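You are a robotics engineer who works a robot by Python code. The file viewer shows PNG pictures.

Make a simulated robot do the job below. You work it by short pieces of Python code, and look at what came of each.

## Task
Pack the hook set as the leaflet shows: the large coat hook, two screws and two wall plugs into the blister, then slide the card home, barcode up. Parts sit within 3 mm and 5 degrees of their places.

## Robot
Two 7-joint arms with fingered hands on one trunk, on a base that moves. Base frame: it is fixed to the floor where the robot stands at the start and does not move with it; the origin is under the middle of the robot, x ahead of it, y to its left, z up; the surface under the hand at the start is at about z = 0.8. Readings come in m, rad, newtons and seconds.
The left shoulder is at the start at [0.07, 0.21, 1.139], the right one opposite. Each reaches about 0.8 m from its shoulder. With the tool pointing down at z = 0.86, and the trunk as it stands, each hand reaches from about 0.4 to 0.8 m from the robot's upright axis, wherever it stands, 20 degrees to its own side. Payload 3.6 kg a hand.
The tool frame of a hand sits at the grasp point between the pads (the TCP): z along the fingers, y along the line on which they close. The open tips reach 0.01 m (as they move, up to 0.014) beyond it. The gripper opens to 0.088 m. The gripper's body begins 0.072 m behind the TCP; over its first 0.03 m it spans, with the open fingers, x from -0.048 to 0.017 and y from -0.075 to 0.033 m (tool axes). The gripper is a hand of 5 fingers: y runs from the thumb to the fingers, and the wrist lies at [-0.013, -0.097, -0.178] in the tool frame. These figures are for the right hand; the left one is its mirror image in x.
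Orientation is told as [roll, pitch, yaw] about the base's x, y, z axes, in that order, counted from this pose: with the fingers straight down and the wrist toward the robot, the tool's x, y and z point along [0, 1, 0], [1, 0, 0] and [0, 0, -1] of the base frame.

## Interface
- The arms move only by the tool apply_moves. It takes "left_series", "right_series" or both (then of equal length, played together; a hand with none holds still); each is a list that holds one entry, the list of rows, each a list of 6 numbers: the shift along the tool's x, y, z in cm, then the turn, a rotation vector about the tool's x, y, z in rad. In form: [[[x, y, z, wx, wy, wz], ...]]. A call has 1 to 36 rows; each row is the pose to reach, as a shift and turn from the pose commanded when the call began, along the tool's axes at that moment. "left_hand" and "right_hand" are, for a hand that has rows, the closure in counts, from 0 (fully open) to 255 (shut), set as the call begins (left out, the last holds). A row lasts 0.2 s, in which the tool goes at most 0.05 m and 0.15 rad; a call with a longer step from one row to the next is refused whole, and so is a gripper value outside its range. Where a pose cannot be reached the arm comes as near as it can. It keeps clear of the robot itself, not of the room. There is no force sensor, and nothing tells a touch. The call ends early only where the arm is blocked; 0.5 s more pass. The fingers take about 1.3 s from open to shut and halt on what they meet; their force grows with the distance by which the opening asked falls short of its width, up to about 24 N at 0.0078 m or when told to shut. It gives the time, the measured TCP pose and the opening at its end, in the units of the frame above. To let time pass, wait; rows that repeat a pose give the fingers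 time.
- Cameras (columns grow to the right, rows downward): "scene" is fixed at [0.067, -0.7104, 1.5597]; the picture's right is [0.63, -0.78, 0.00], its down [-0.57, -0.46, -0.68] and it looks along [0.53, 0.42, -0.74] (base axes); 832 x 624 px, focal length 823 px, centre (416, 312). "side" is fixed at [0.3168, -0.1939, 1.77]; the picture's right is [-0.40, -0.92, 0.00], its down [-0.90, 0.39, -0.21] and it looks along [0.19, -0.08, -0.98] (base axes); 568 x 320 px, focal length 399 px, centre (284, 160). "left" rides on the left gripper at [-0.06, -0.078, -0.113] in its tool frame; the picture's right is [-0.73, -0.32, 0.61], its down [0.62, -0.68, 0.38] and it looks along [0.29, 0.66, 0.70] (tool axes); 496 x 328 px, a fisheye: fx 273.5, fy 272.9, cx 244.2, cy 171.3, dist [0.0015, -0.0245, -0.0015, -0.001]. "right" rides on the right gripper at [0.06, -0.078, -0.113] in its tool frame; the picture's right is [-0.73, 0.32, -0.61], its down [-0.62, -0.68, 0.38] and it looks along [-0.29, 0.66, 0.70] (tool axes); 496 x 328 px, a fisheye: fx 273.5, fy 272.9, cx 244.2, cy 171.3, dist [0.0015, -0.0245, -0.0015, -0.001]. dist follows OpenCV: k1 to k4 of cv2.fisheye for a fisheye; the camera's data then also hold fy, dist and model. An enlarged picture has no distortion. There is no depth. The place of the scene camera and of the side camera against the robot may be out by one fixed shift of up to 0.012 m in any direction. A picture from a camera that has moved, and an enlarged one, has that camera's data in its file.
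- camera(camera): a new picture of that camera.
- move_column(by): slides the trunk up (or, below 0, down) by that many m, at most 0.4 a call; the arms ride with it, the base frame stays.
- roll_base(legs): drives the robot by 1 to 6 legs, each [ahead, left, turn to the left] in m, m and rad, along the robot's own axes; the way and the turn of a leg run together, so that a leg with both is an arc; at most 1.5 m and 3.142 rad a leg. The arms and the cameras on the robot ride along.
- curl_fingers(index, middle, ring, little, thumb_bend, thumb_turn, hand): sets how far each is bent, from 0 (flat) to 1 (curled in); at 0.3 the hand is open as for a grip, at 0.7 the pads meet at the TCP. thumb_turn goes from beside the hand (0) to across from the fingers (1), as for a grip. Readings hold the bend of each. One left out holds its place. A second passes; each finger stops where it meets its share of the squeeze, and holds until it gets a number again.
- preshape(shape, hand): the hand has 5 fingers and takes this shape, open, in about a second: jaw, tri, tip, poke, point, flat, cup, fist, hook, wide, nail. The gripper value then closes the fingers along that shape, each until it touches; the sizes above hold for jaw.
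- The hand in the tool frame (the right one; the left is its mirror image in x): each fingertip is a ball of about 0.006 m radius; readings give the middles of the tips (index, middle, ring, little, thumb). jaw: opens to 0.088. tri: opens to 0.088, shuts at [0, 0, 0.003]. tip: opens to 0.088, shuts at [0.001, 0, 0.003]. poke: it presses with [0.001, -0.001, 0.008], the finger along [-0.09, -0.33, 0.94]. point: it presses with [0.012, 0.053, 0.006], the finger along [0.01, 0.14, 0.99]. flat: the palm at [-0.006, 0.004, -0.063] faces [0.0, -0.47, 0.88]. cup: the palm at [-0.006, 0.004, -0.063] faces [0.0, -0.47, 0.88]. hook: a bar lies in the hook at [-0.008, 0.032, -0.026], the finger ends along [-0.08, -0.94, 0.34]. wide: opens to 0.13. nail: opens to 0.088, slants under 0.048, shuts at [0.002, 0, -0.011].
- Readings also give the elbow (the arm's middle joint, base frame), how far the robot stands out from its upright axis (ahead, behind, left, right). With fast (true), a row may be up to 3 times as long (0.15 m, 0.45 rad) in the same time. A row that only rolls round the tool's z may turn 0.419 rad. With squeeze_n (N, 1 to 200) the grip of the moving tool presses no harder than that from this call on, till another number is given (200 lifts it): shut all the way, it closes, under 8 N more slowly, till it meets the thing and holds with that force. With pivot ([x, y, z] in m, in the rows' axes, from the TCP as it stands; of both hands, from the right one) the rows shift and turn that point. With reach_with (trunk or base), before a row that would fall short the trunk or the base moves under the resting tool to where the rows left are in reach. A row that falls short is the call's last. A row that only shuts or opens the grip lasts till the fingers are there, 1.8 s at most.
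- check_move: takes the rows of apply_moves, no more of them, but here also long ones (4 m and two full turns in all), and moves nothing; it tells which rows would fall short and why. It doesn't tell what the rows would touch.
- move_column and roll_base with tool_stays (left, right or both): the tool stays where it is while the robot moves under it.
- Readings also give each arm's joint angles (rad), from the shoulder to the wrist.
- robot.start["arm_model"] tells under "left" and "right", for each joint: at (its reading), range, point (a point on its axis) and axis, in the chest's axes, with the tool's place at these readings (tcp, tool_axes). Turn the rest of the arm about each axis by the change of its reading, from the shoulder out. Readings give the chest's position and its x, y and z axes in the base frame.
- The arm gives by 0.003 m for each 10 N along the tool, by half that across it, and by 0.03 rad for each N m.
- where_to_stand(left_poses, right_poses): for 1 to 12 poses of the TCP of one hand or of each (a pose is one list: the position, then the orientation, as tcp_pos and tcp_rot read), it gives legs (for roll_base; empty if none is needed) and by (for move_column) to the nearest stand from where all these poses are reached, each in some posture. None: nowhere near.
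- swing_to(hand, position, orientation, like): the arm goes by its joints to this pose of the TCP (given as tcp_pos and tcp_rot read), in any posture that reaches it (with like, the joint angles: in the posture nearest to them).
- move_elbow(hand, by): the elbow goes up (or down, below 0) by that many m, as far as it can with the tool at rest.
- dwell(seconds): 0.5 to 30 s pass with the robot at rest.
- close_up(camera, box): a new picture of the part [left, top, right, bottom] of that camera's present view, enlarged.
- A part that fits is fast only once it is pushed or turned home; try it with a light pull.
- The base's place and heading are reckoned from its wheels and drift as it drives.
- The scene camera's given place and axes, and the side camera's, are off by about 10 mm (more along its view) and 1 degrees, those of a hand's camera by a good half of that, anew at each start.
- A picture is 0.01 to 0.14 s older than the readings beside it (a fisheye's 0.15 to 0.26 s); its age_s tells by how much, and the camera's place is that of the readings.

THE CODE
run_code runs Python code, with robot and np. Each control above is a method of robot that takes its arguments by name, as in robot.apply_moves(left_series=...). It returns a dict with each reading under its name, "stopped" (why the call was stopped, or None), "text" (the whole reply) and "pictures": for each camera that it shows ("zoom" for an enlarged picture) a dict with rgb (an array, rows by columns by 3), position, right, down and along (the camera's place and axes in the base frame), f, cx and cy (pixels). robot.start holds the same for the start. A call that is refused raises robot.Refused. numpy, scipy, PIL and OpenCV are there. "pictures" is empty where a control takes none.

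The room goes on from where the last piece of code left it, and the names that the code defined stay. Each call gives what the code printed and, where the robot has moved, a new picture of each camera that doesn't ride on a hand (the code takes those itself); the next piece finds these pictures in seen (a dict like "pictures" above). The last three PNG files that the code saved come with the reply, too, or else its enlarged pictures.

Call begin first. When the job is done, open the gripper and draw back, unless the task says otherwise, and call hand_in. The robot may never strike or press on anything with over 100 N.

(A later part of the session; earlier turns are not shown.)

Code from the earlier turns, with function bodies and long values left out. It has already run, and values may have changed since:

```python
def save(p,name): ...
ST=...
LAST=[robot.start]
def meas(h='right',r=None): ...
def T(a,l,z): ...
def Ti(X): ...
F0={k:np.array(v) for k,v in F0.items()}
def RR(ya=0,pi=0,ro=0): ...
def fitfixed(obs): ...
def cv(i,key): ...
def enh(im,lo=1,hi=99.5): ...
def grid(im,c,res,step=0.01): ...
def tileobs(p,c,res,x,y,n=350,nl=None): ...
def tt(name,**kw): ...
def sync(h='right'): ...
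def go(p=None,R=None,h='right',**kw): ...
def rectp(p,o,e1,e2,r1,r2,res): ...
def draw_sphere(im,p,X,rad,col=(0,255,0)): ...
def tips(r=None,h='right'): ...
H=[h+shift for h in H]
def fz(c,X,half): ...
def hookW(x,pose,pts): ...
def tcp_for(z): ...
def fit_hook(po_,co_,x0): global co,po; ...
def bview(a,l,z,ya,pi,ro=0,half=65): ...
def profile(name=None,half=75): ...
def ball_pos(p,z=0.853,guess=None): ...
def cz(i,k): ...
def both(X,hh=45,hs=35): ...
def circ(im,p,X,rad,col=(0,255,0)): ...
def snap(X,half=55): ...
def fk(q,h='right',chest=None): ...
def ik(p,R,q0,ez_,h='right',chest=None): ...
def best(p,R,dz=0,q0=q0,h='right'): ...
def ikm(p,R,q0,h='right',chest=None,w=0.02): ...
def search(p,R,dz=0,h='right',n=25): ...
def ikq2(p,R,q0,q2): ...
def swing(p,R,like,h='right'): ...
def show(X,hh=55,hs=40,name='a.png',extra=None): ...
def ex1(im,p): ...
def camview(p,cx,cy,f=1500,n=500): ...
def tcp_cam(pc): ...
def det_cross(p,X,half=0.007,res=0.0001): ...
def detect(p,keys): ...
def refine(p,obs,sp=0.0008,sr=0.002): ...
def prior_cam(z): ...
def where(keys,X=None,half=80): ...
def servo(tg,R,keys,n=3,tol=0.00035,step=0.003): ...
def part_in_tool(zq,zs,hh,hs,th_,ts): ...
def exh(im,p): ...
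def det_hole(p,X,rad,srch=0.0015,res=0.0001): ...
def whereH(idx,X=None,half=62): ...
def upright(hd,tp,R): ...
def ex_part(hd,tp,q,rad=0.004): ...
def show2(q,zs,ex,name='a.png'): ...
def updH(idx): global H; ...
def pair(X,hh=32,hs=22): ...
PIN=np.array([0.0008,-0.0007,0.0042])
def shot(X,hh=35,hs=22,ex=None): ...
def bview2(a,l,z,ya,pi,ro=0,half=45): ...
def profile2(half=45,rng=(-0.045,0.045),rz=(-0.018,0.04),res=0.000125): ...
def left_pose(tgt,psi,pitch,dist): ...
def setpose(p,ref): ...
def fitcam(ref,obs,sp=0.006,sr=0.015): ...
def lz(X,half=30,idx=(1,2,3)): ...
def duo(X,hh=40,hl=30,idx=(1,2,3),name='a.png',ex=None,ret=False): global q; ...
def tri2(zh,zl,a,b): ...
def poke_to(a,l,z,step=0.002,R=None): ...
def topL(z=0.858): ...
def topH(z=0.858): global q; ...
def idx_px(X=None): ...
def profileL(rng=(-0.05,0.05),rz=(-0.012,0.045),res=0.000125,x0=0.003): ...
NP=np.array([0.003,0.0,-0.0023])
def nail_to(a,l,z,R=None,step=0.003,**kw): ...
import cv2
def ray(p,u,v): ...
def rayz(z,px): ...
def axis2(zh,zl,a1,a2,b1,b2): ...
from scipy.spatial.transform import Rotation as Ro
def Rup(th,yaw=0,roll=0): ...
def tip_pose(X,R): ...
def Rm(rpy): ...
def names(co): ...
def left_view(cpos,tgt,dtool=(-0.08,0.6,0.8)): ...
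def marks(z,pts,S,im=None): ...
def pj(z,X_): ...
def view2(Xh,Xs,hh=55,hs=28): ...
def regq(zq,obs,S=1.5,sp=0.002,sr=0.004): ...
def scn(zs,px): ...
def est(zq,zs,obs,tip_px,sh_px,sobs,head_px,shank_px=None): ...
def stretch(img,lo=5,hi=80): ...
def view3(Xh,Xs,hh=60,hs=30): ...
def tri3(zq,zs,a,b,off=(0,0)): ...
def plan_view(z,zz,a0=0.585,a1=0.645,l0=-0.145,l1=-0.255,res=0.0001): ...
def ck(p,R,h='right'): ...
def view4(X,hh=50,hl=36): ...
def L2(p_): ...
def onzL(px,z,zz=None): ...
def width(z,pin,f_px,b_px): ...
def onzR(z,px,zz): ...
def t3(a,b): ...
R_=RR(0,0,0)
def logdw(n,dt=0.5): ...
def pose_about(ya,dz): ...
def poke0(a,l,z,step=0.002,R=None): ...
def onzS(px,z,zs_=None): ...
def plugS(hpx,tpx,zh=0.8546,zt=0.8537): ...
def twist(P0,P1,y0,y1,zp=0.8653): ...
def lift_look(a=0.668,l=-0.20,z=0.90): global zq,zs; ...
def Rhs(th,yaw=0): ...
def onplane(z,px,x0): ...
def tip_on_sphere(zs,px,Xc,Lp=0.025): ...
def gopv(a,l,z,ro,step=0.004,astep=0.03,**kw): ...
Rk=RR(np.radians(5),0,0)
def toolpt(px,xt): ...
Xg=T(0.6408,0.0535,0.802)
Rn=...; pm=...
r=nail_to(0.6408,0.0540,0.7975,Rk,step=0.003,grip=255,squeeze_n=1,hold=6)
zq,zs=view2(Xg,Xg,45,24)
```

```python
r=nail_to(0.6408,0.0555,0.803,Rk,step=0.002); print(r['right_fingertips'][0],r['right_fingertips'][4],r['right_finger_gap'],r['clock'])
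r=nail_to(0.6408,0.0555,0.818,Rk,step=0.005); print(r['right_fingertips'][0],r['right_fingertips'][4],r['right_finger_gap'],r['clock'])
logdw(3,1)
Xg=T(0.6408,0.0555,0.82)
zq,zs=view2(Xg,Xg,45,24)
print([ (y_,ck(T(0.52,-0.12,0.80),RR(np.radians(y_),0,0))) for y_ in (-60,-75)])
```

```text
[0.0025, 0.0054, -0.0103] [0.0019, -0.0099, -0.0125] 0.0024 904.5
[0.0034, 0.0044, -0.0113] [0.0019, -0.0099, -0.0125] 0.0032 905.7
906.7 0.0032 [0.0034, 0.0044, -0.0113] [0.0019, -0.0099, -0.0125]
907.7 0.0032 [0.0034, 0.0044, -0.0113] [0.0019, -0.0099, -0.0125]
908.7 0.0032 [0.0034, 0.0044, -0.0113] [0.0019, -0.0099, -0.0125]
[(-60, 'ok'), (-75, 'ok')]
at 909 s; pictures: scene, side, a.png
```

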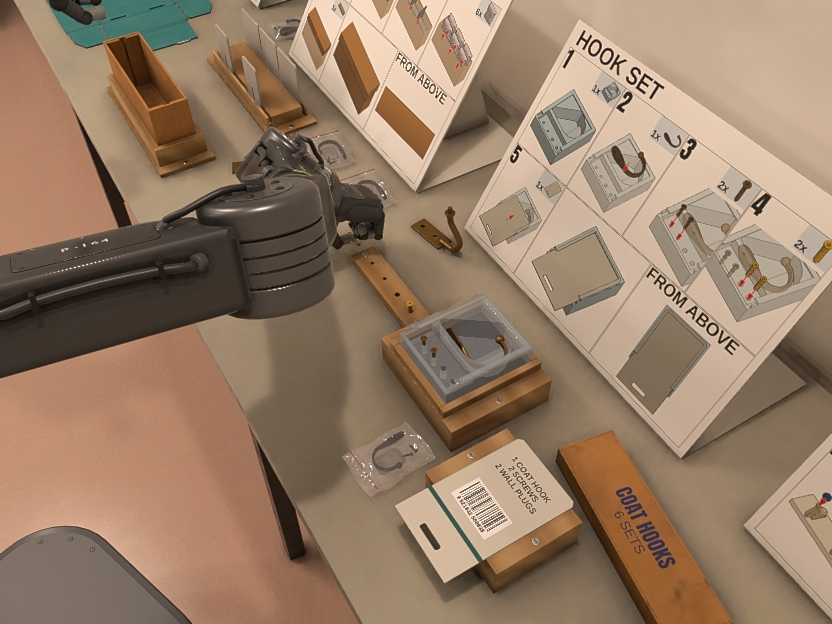

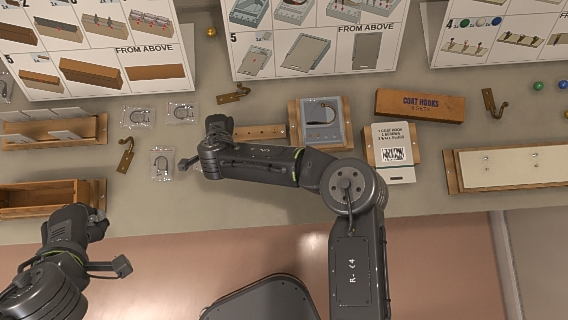

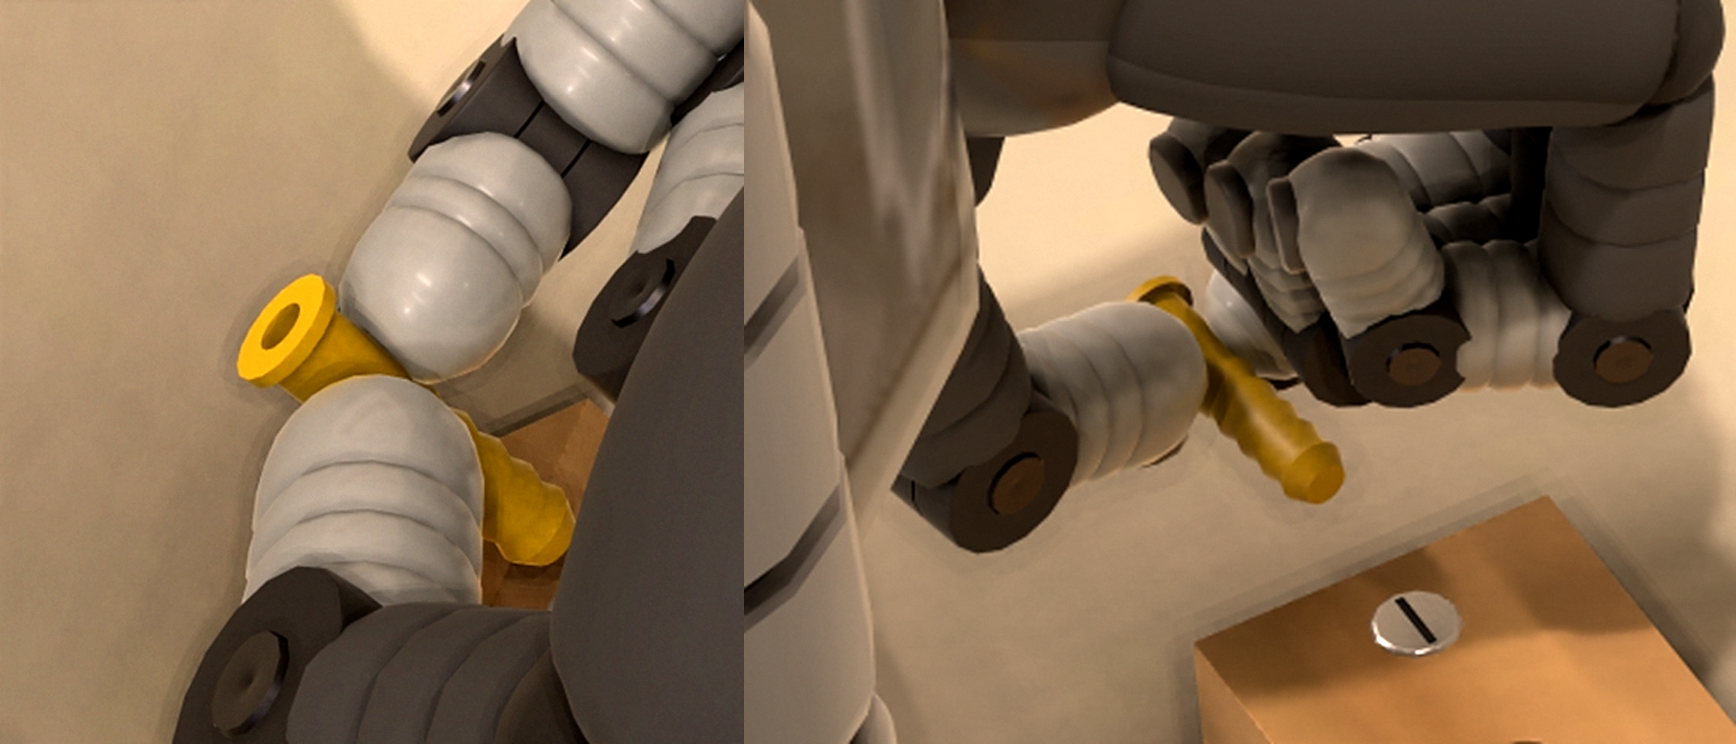

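```python
Rl=RR(np.radians(-75),0,0)
r=nail_to(0.6408,0.0555,0.84,Rk,step=0.008)
r=nail_to(0.53,-0.06,0.84,RR(0,0,0),step=0.012); print(r['right_finger_gap'])
r=nail_to(0.50,-0.11,0.83,Rl,step=0.012,astep=0.08); print(r['right_finger_gap'],r['right_joint angles'])
r=nail_to(0.50,-0.11,0.803,Rl,step=0.006); print(r['right_finger_gap'])
pm,Rn=meas('right'); Xg=pm+Rn@NP; print(Ti(Xg))
zq,zs=view2(Xg,Xg,45,24)
```

```text
0.0032
0.002 [1.899, 0.545, -2.531, 1.95, 1.438, -1.379, 2.983]
0.0013
[ 0.4988 -0.1104  0.8025]
at 920 s; pictures: scene, side, a.png
```

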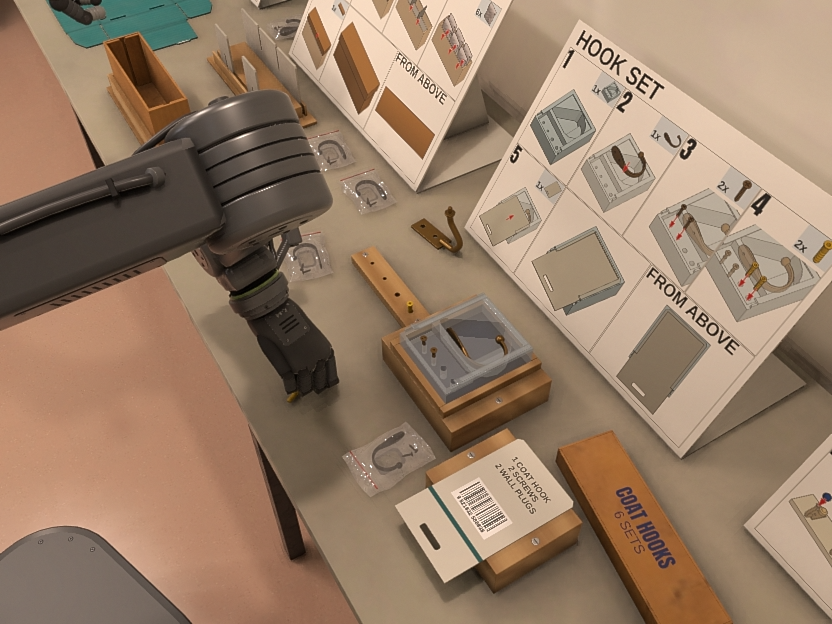

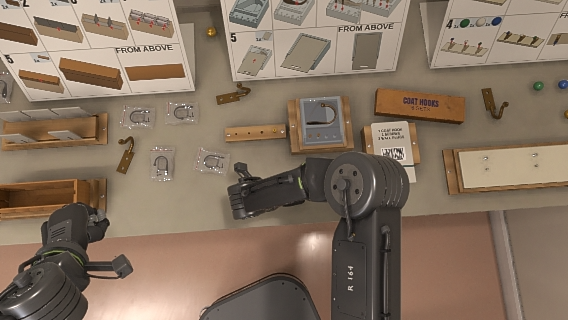

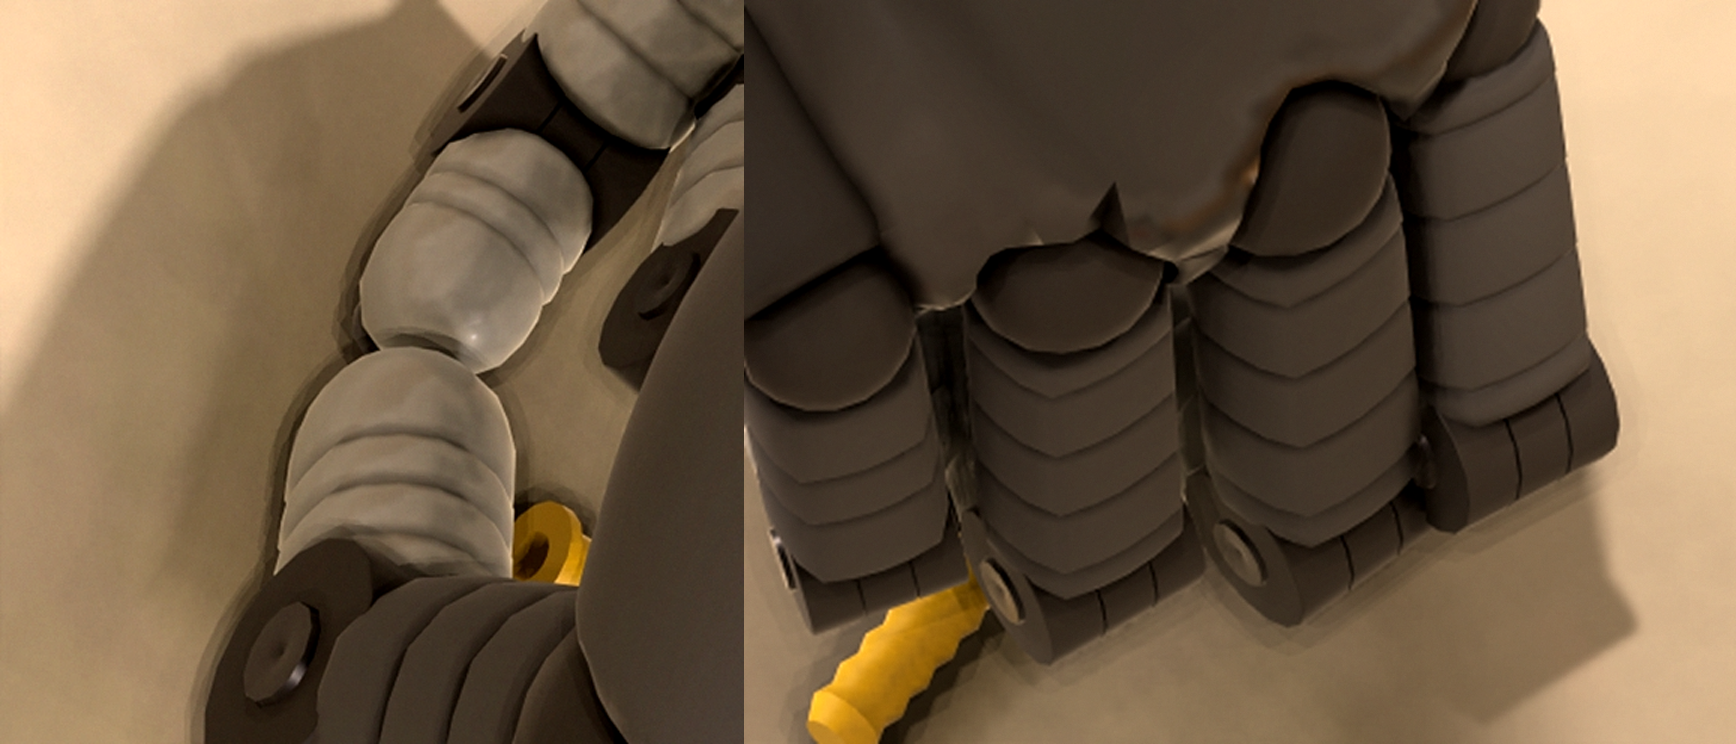

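```python
r=nail_to(0.50,-0.11,0.85,Rl,step=0.01)
LAST[0]=robot.preshape(shape='tip',hand='right')
r=go(T(0.52,-0.06,0.87),RR(np.radians(-60),0,0),grip=200,quiet=True)
Xg=T(0.475,-0.115,0.802)
zq,zs=view2(Xg,Xg,50,28)
```

```text
at 924 s; pictures: scene, side, a.png
```

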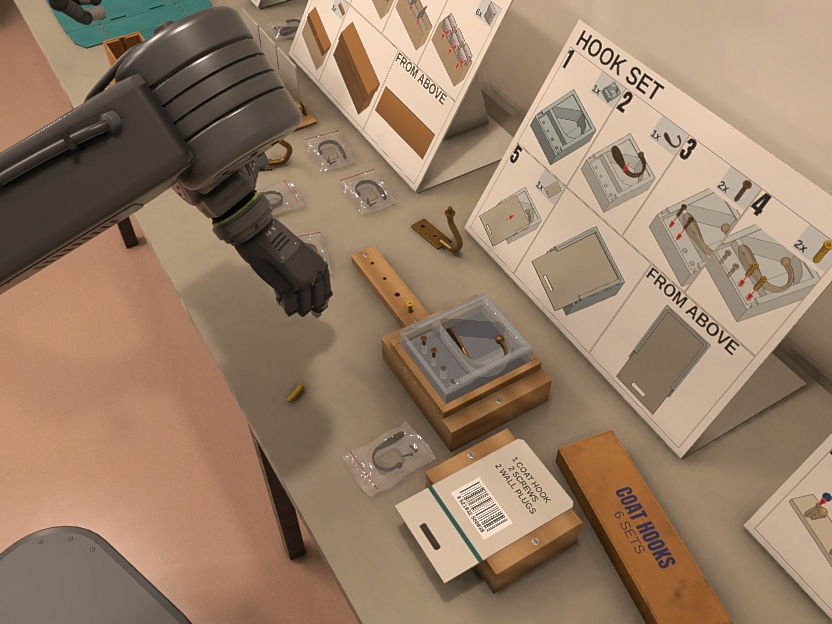

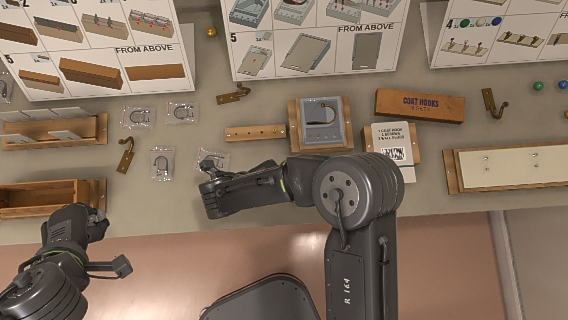

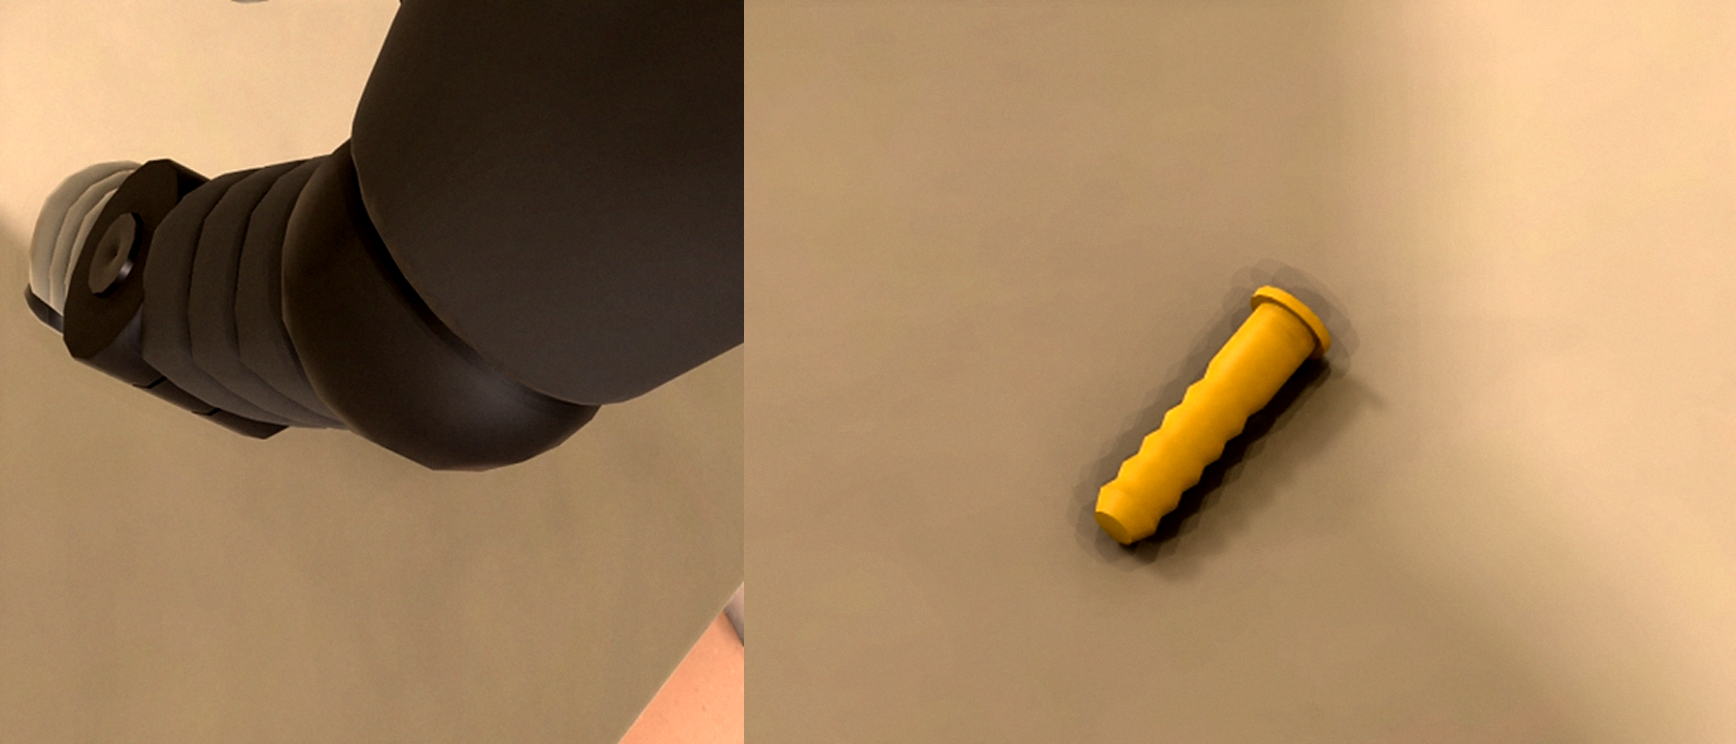

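```python
hd,tp=plugS((1293,318),(1113,526),0.8025,0.8015)
def Rt(yaw_deg,th_deg):
    # th>0: curled side down (tool z leans toward +x side)
    return RR(np.radians(yaw_deg),0,0)@Ro.from_rotvec([0,np.radians(th_deg),0]).as_matrix()
print(Ti(Rt(0,33)[:,2]),Ti(RR(0,0,0.576)[:,2]))
az=np.degrees(np.arctan2(*Ti(tp-hd)[[1,0]]))
for nm,y_,th in [('1',az+270,33),('2',az+90,-50),('flat',az+90,0),('flat',az+270,0)]:
    R1=Rt(y_,th); print(nm,round(y_),th,ck(hd-R1@PIN+[0,0,0.004],R1))
print([ (j['range']) for j in robot.start['arm_model']['right']['joints']] if 'joints' in robot.start['arm_model']['right'] else robot.start['arm_model']['right'])
```

```text
head [ 481.3531 -112.587   802.5   ] tip [ 458.889  -123.5903  801.5   ] len 25.0 az -153.9
[ 0.      0.5446 -0.8387] [ 0.      0.5447 -0.8386]
1 116 33 ok
2 -64 -50 right hand would fall short: row 4, 5, 6, 7 (row 4: joint 3, 6 at its end (1 is at the shoulder); short by 0.012 m and 0.14 rad; the last pose is in reach with the trunk moved by 0.1 m; with reach_with the robot looks for a place 
flat -64 0 ok
flat 116 0 ok
{'at': [0.68399, 2.13401, -0.39584, 2.1677, 1.90677, -0.99955, 0.37088], 'range': [[-1.15192, 2.96706], [-0.40143, 2.56563], [-2.56563, 2.56563], [0.03491, 2.51327], [-2.86234, 2.86234], [-1.41372, 1.41372], [-3.00197, 3.00197]], 'point': [[0.0679, -0.1408, 0.0005], [0.0679, -0.2087, 0.0006], [0.0368, -0.2865, 0.0387], [-0.009, -0.4739, 0.1374], [0.0866, -0.4692, 0.1567], [0.275, -0.4088, 0.165], [0.3082, -0.4088, 0.1212]], 'axis': [[0.0, -1.0, 0.0014], [-0.7739, -0.0009, -0.6333], [-0.3382, -0.8449, 0.4144], [-0.1957, 0.4938, 0.8473], [0.9514, 0.305, 0.0419], [0.2889, -0.9316, 0.2205], [0.6039, -0.0014, -0.7971]], 'slides': [False, False, False, False, False, False, False], 'tcp': [0.3723, -0.3965, -0.0126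], 'tool_axes': [[0.0, 1.0, -0.0017], [1.0, 0.0, 0.0026], [0.0026, -0.0017, -1.0]]}
at 924 s; pictures: scene, side
```

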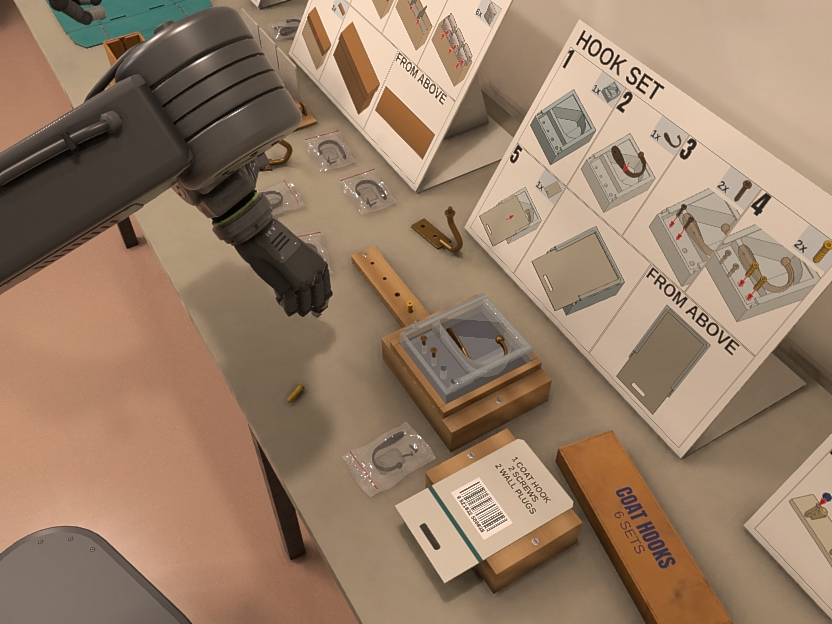

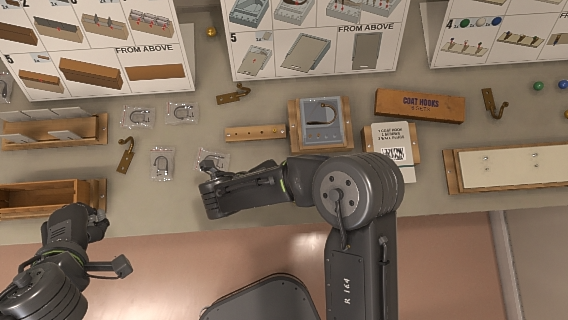

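```python
HD1,TP1=hd.copy(),tp.copy()
print(Ti(F0['pl2']),[Ti(h_) for h_ in H])
r=go(T(0.56,-0.07,0.89),RR(0,0,0),grip=215,quiet=True,squeeze_n=1)
r=go(F0['pl2']+np.array([0,0,0.018])-R_@PIN,R_,quiet=True); print(r['right_finger_gap'],r['right_joint angles'])
zq,zs=view2(F0['pl2'],F0['pl2'],50,26)
```

```text
[ 0.6422 -0.0866  0.8258] [array([ 0.6114, -0.1688,  0.8552]), array([ 0.6113, -0.1888,  0.8551]), array([ 0.6112, -0.2087,  0.8552]), array([ 0.611 , -0.2287,  0.8551])]
0.0128 [1.738, 0.904, -2.218, 1.735, 0.82, -0.906, 1.59]
at 928 s; pictures: scene, side, a.png
```

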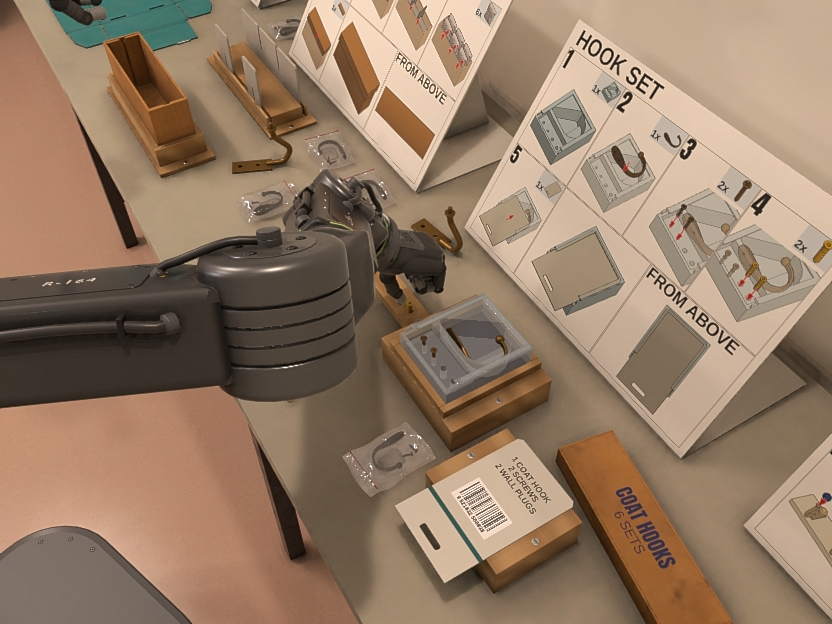

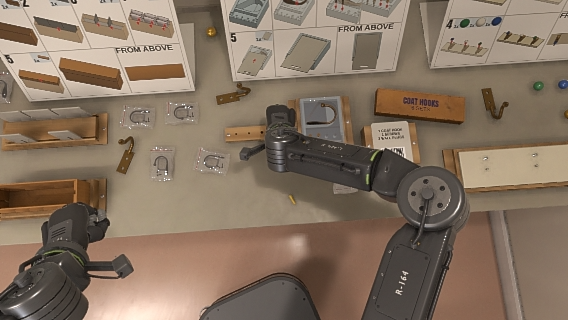

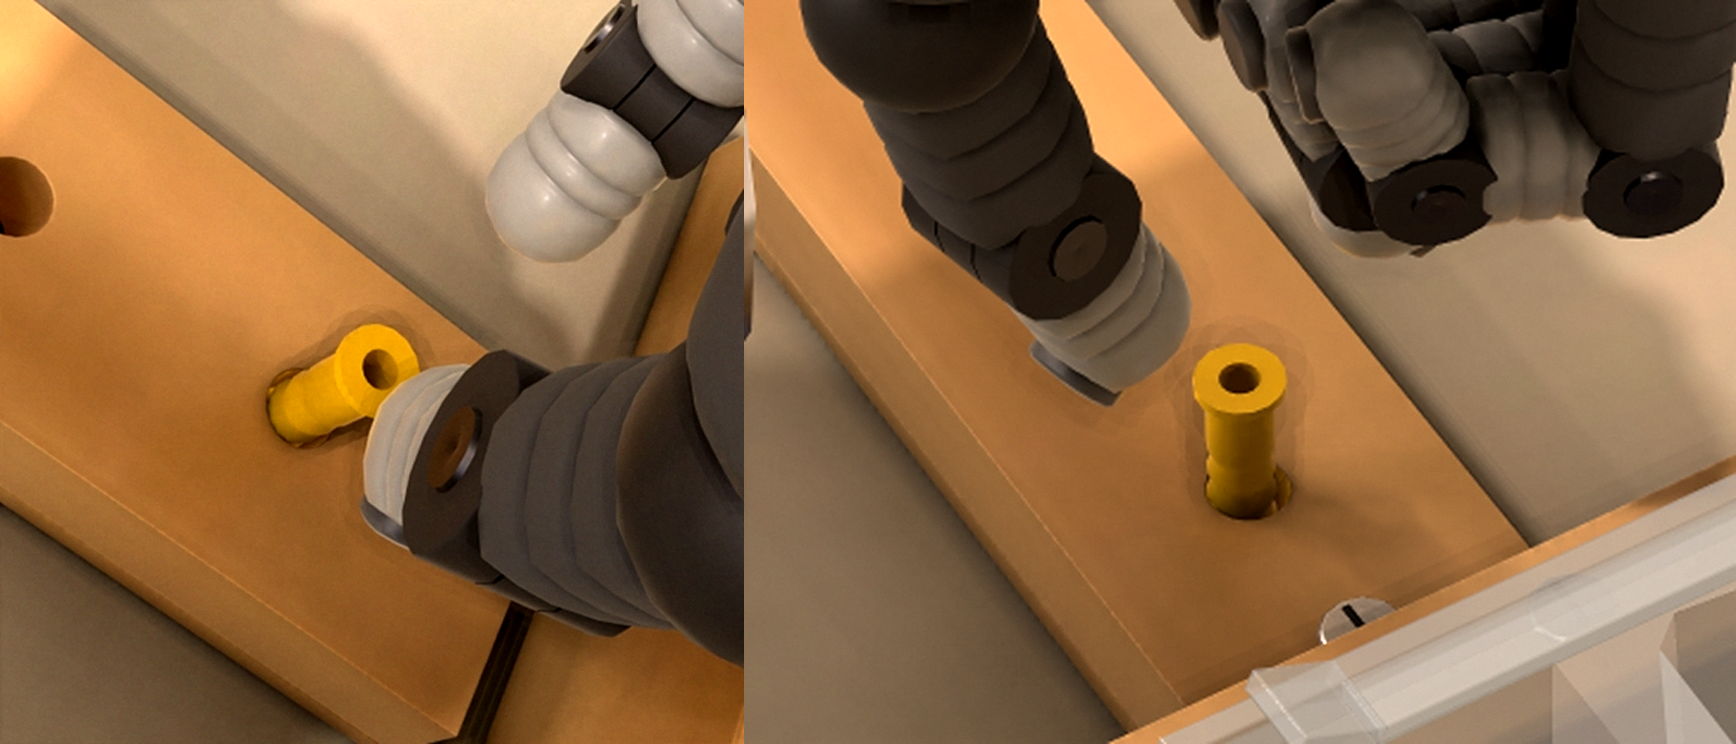

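```python
X2,e=tri3(zq,zs,(378,369),(1239,378)); print(Ti(X2),e, Ti(onzS((1239,378),0.8258)),Ti(onzR(zq,(378,369),0.8258)))
pm,Rn=meas('right'); print(Ti(pm+Rn@PIN), r['right_fingertips'])
Xp=T(*Ti(X2)[:2],0.8258)
Xp=0.5*(Xp+onzS((1239,378),0.8258))
r=go(Xp+np.array([0,0,-0.0026])-R_@PIN,R_,step=0.005,quiet=True)
pm,Rn=meas('right'); print(Ti(pm+Rn@PIN),Ti(Xp))
zq,zs=view2(Xp,Xp,40,22)
```

```text
[ 0.6411 -0.0866  0.826 ] [0.49, 0.49] [ 0.6417 -0.0862  0.8258] [ 0.6407 -0.0866  0.8258]
[ 0.6419 -0.0867  0.8442] [[0.0008, 0.0129, 0.0044], [-0.0067, -0.0024, -0.0389], [-0.021, -0.0057, -0.0462], [-0.031, -0.0076, -0.0506], [0.0008, -0.013, 0.0019]]
[ 0.6409 -0.0866  0.8231] [ 0.6414 -0.0864  0.8258]
at 930 s; pictures: scene, side, a.png
```

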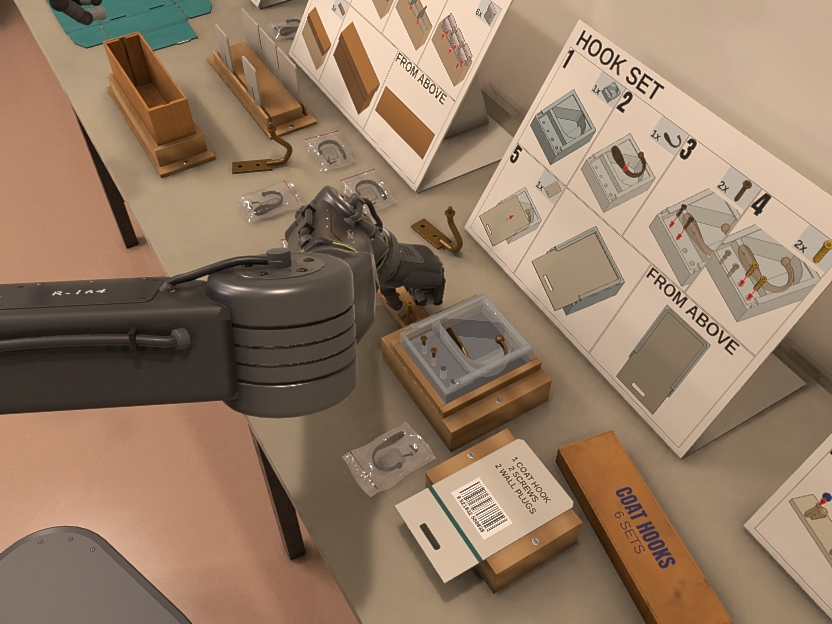

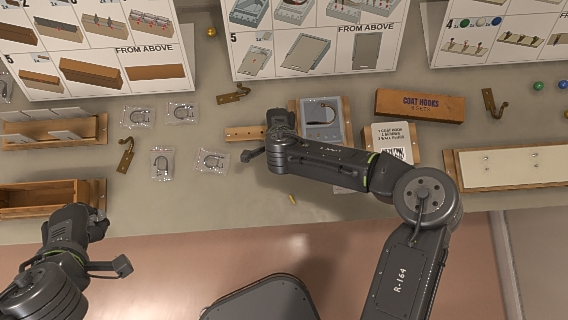

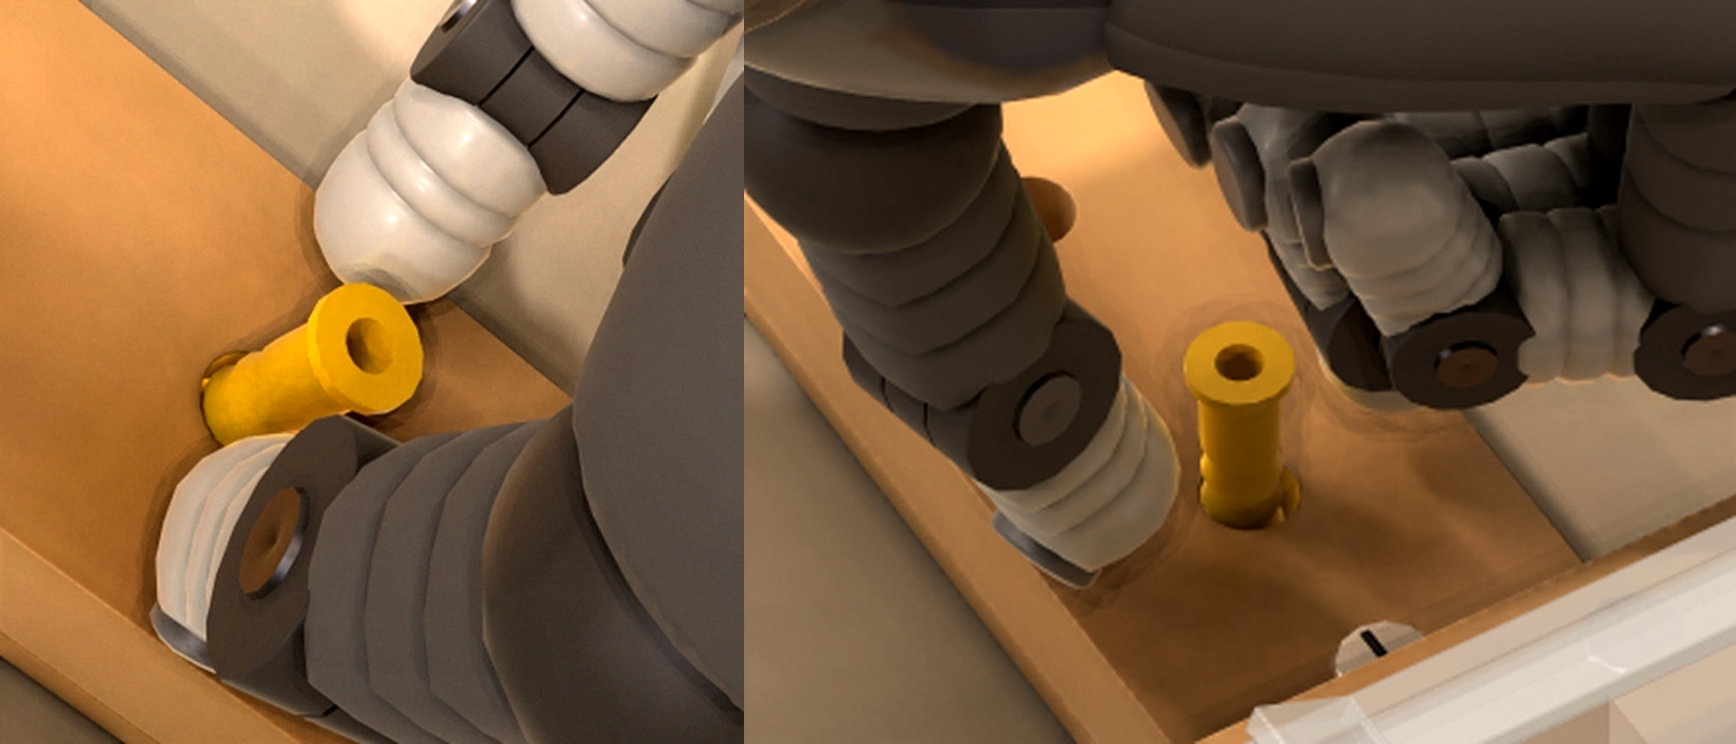

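```python
r=go(None,None,grip=241,squeeze_n=1,hold=5,quiet=True); print(r['right_finger_gap'],r['right_fingertips'][0],r['right_fingertips'][4],r['clock'])
r=go(ST['right']['p']+[0,0,0.006],None,step=0.002,quiet=True); print(r['right_finger_gap'],r['right_fingertips'][0],r['right_fingertips'][4],r['clock'])
pm,Rn=meas('right'); Xp=pm+Rn@PIN
z1=snap(Xp,35)
logdw(2,5)
z2=snap(Xp,35); zs=fz('scene',Xp,20)
save(np.hstack([cv2.resize(enh(z_['rgb']),(int(600*z_['rgb'].shape[1]/z_['rgb'].shape[0]),600),interpolation=cv2.INTER_CUBIC) for z_ in (z1,z2,zs)]),'a.png')
```

```text
0.0021 [0.001, 0.0069, 0.004] [0.0008, -0.01, 0.003] 932.2
0.0017 [0.001, 0.0069, 0.004] [0.0008, -0.01, 0.003] 933.3
938.8 0.0021 [0.001, 0.0069, 0.004] [0.0008, -0.01, 0.003]
943.8 0.0021 [0.001, 0.0069, 0.004] [0.0008, -0.01, 0.003]
at 944 s; pictures: scene, side, a.png
```

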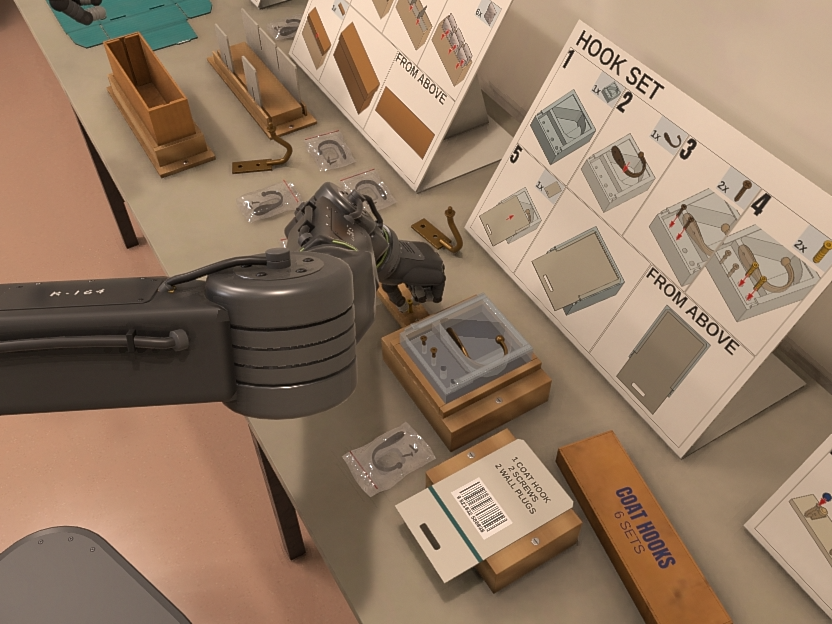

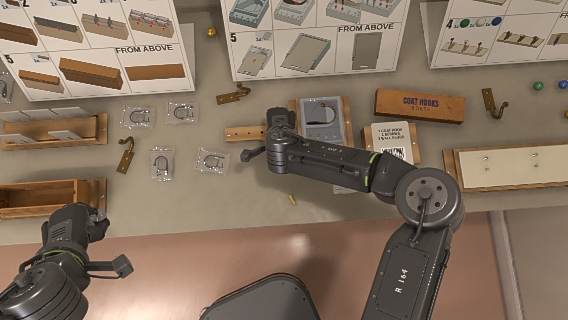

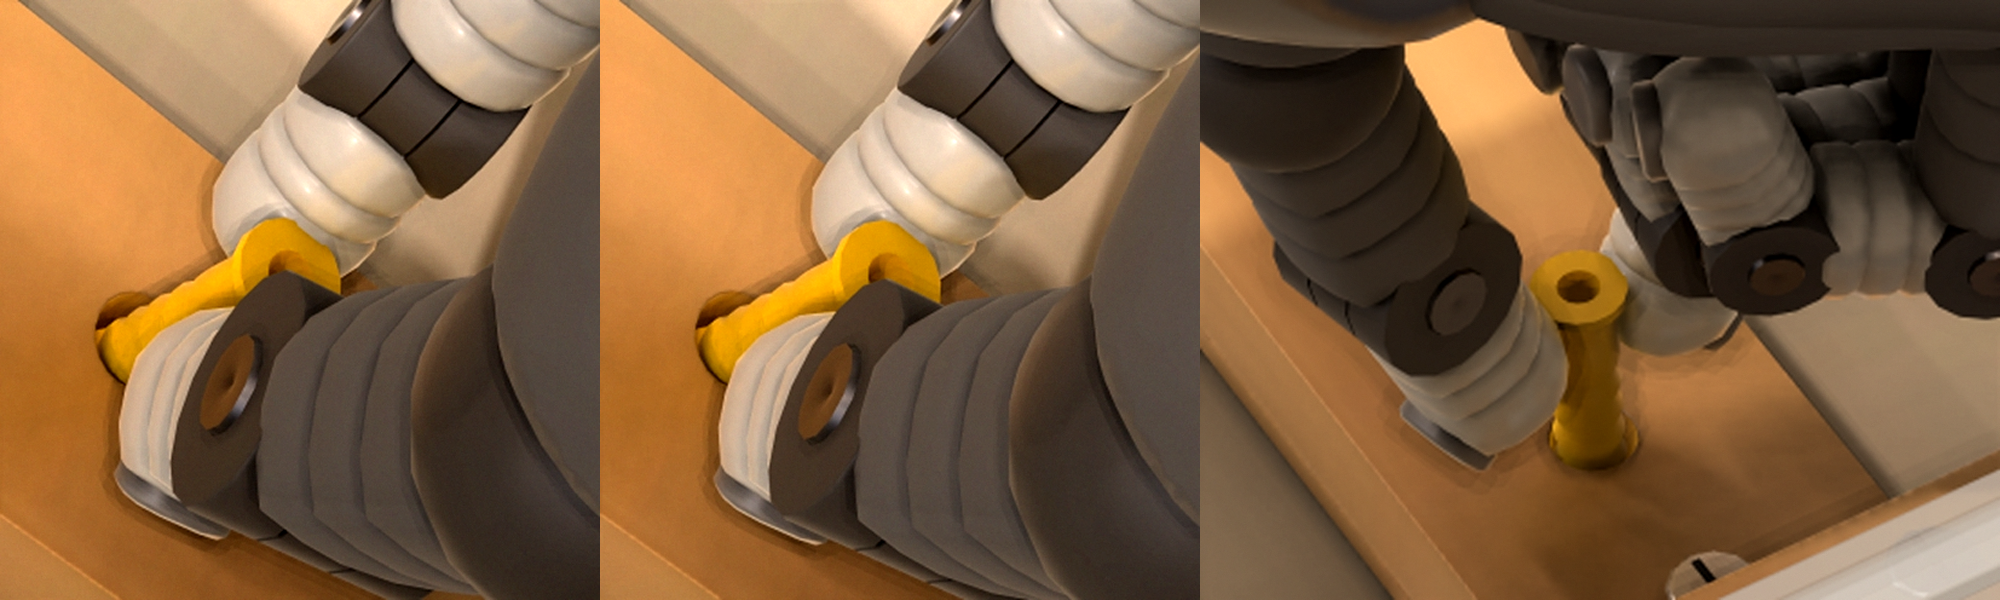

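```python
r=go(ST['right']['p']+[0,0,0.012],None,step=0.003,quiet=True)
r=go(T(0.62,-0.0865,0.87),R_,step=0.01,quiet=True); print(r['right_finger_gap'],r['right_fingertips'][0],r['right_fingertips'][4],r['clock'])
pm,Rn=meas('right'); Xp=pm+Rn@PIN+[0,0,-0.01]
zq,zs=view2(Xp,Xp,40,22)
```

```text
0.0021 [0.001, 0.0069, 0.004] [0.0008, -0.01, 0.003] 947.1
at 948 s; pictures: scene, side, a.png
```

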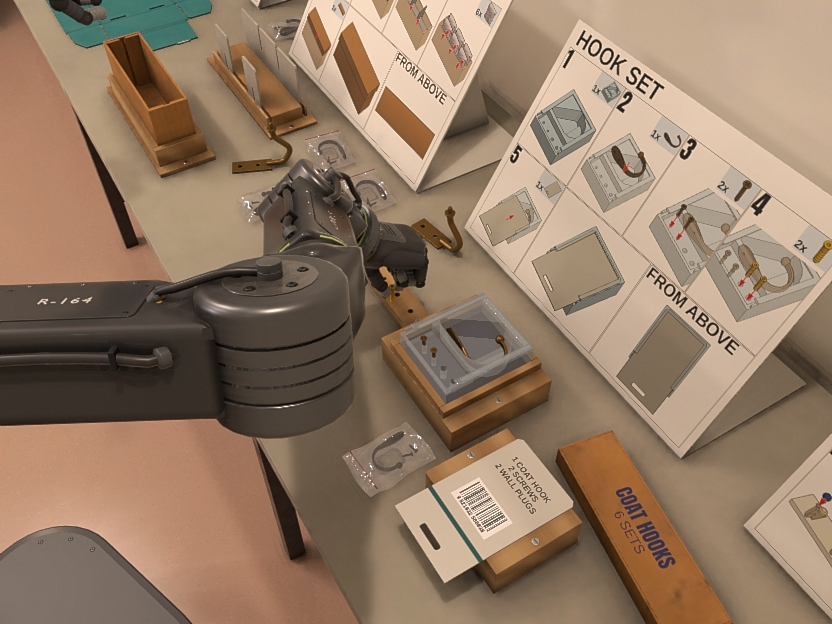

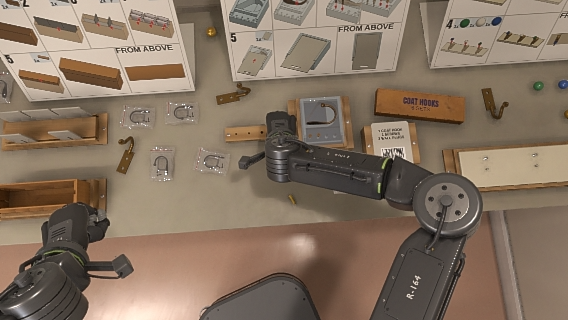

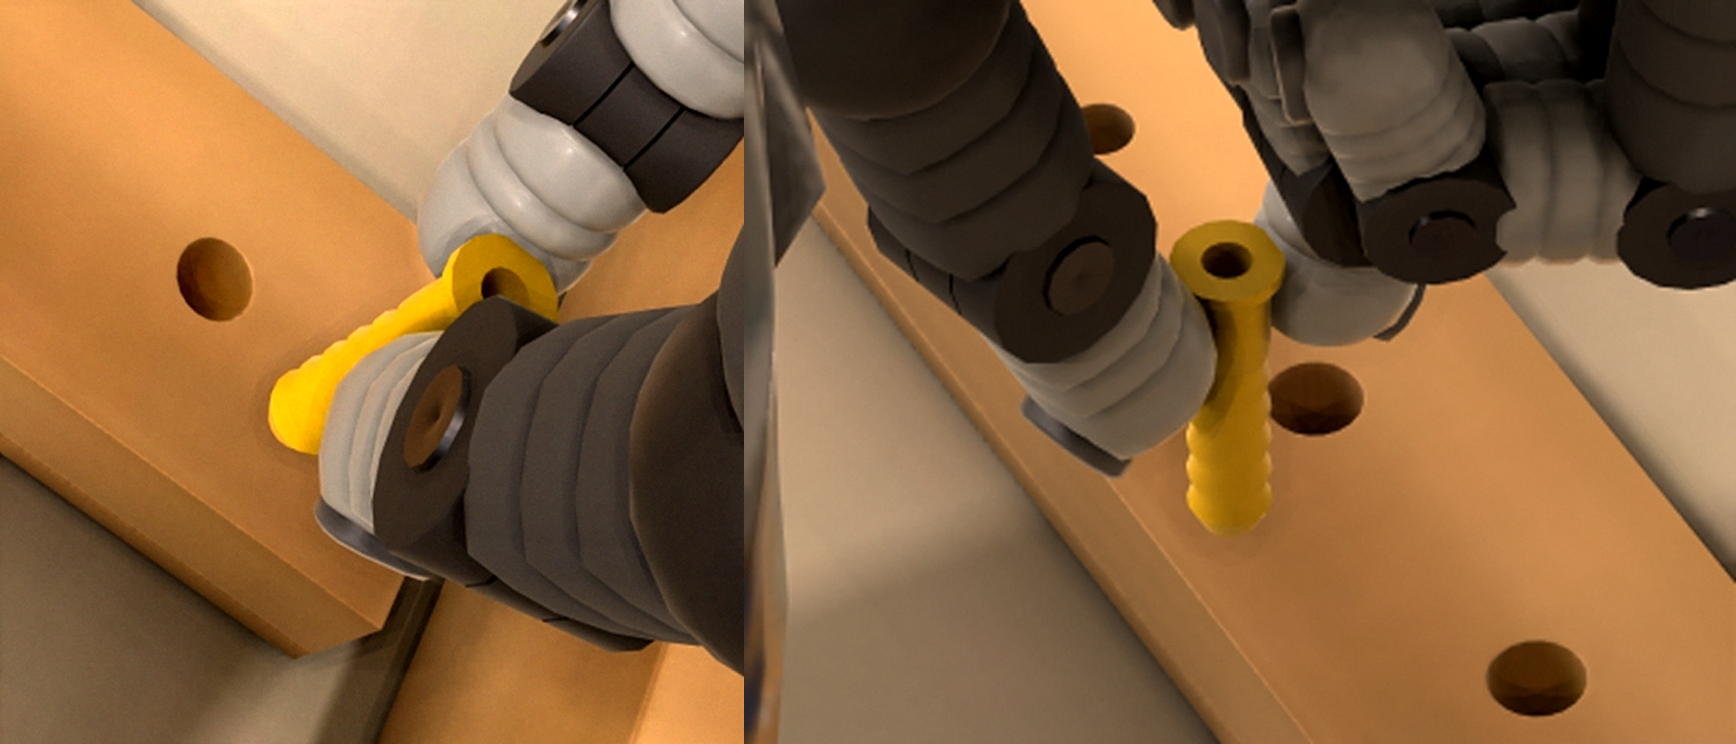

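```python
Xa,e1=tri3(zq,zs,(503,292),(1227,261)); Xb,e2=tri3(zq,zs,(292,421),(1229,513))
ta=Rn.T@(Xa-pm); tb=Rn.T@(Xb-pm); print(ta*1e3,e1,tb*1e3,e2,np.linalg.norm(Xa-Xb), np.degrees(np.arctan2((tb-ta)[:2],(tb-ta)[2])))
TT=tb.copy()
r=go(T(0.611,-0.10,0.91),R_,step=0.012,quiet=True)
r=go(T(0.611,-0.2287,0.91),R_,step=0.015,quiet=True)
r=go(H[3]+[0,0,0.008]-R_@TT,R_,step=0.006,quiet=True); print(r['right_finger_gap'],r['right_fingertips'][0],r['right_fingertips'][4],r['clock'])
pm,Rn=meas('right'); print(Ti(pm+Rn@TT))
zq,zs=view2(H[3]+[0,0,0.008],H[3]+[0,0,0.008],40,20)
```

```text
[ 0.5518 -0.5604  1.7615] [0.81, 0.81] [-0.2544 -1.8392 26.5767] [0.57, 0.57] 0.024861251723757166 [-1.8607 -2.9501]
0.0023 [0.001, 0.0069, 0.004] [0.0008, -0.01, 0.003] 953.0
[ 0.6101 -0.2274  0.863 ]
at 954 s; pictures: scene, side, a.png
```

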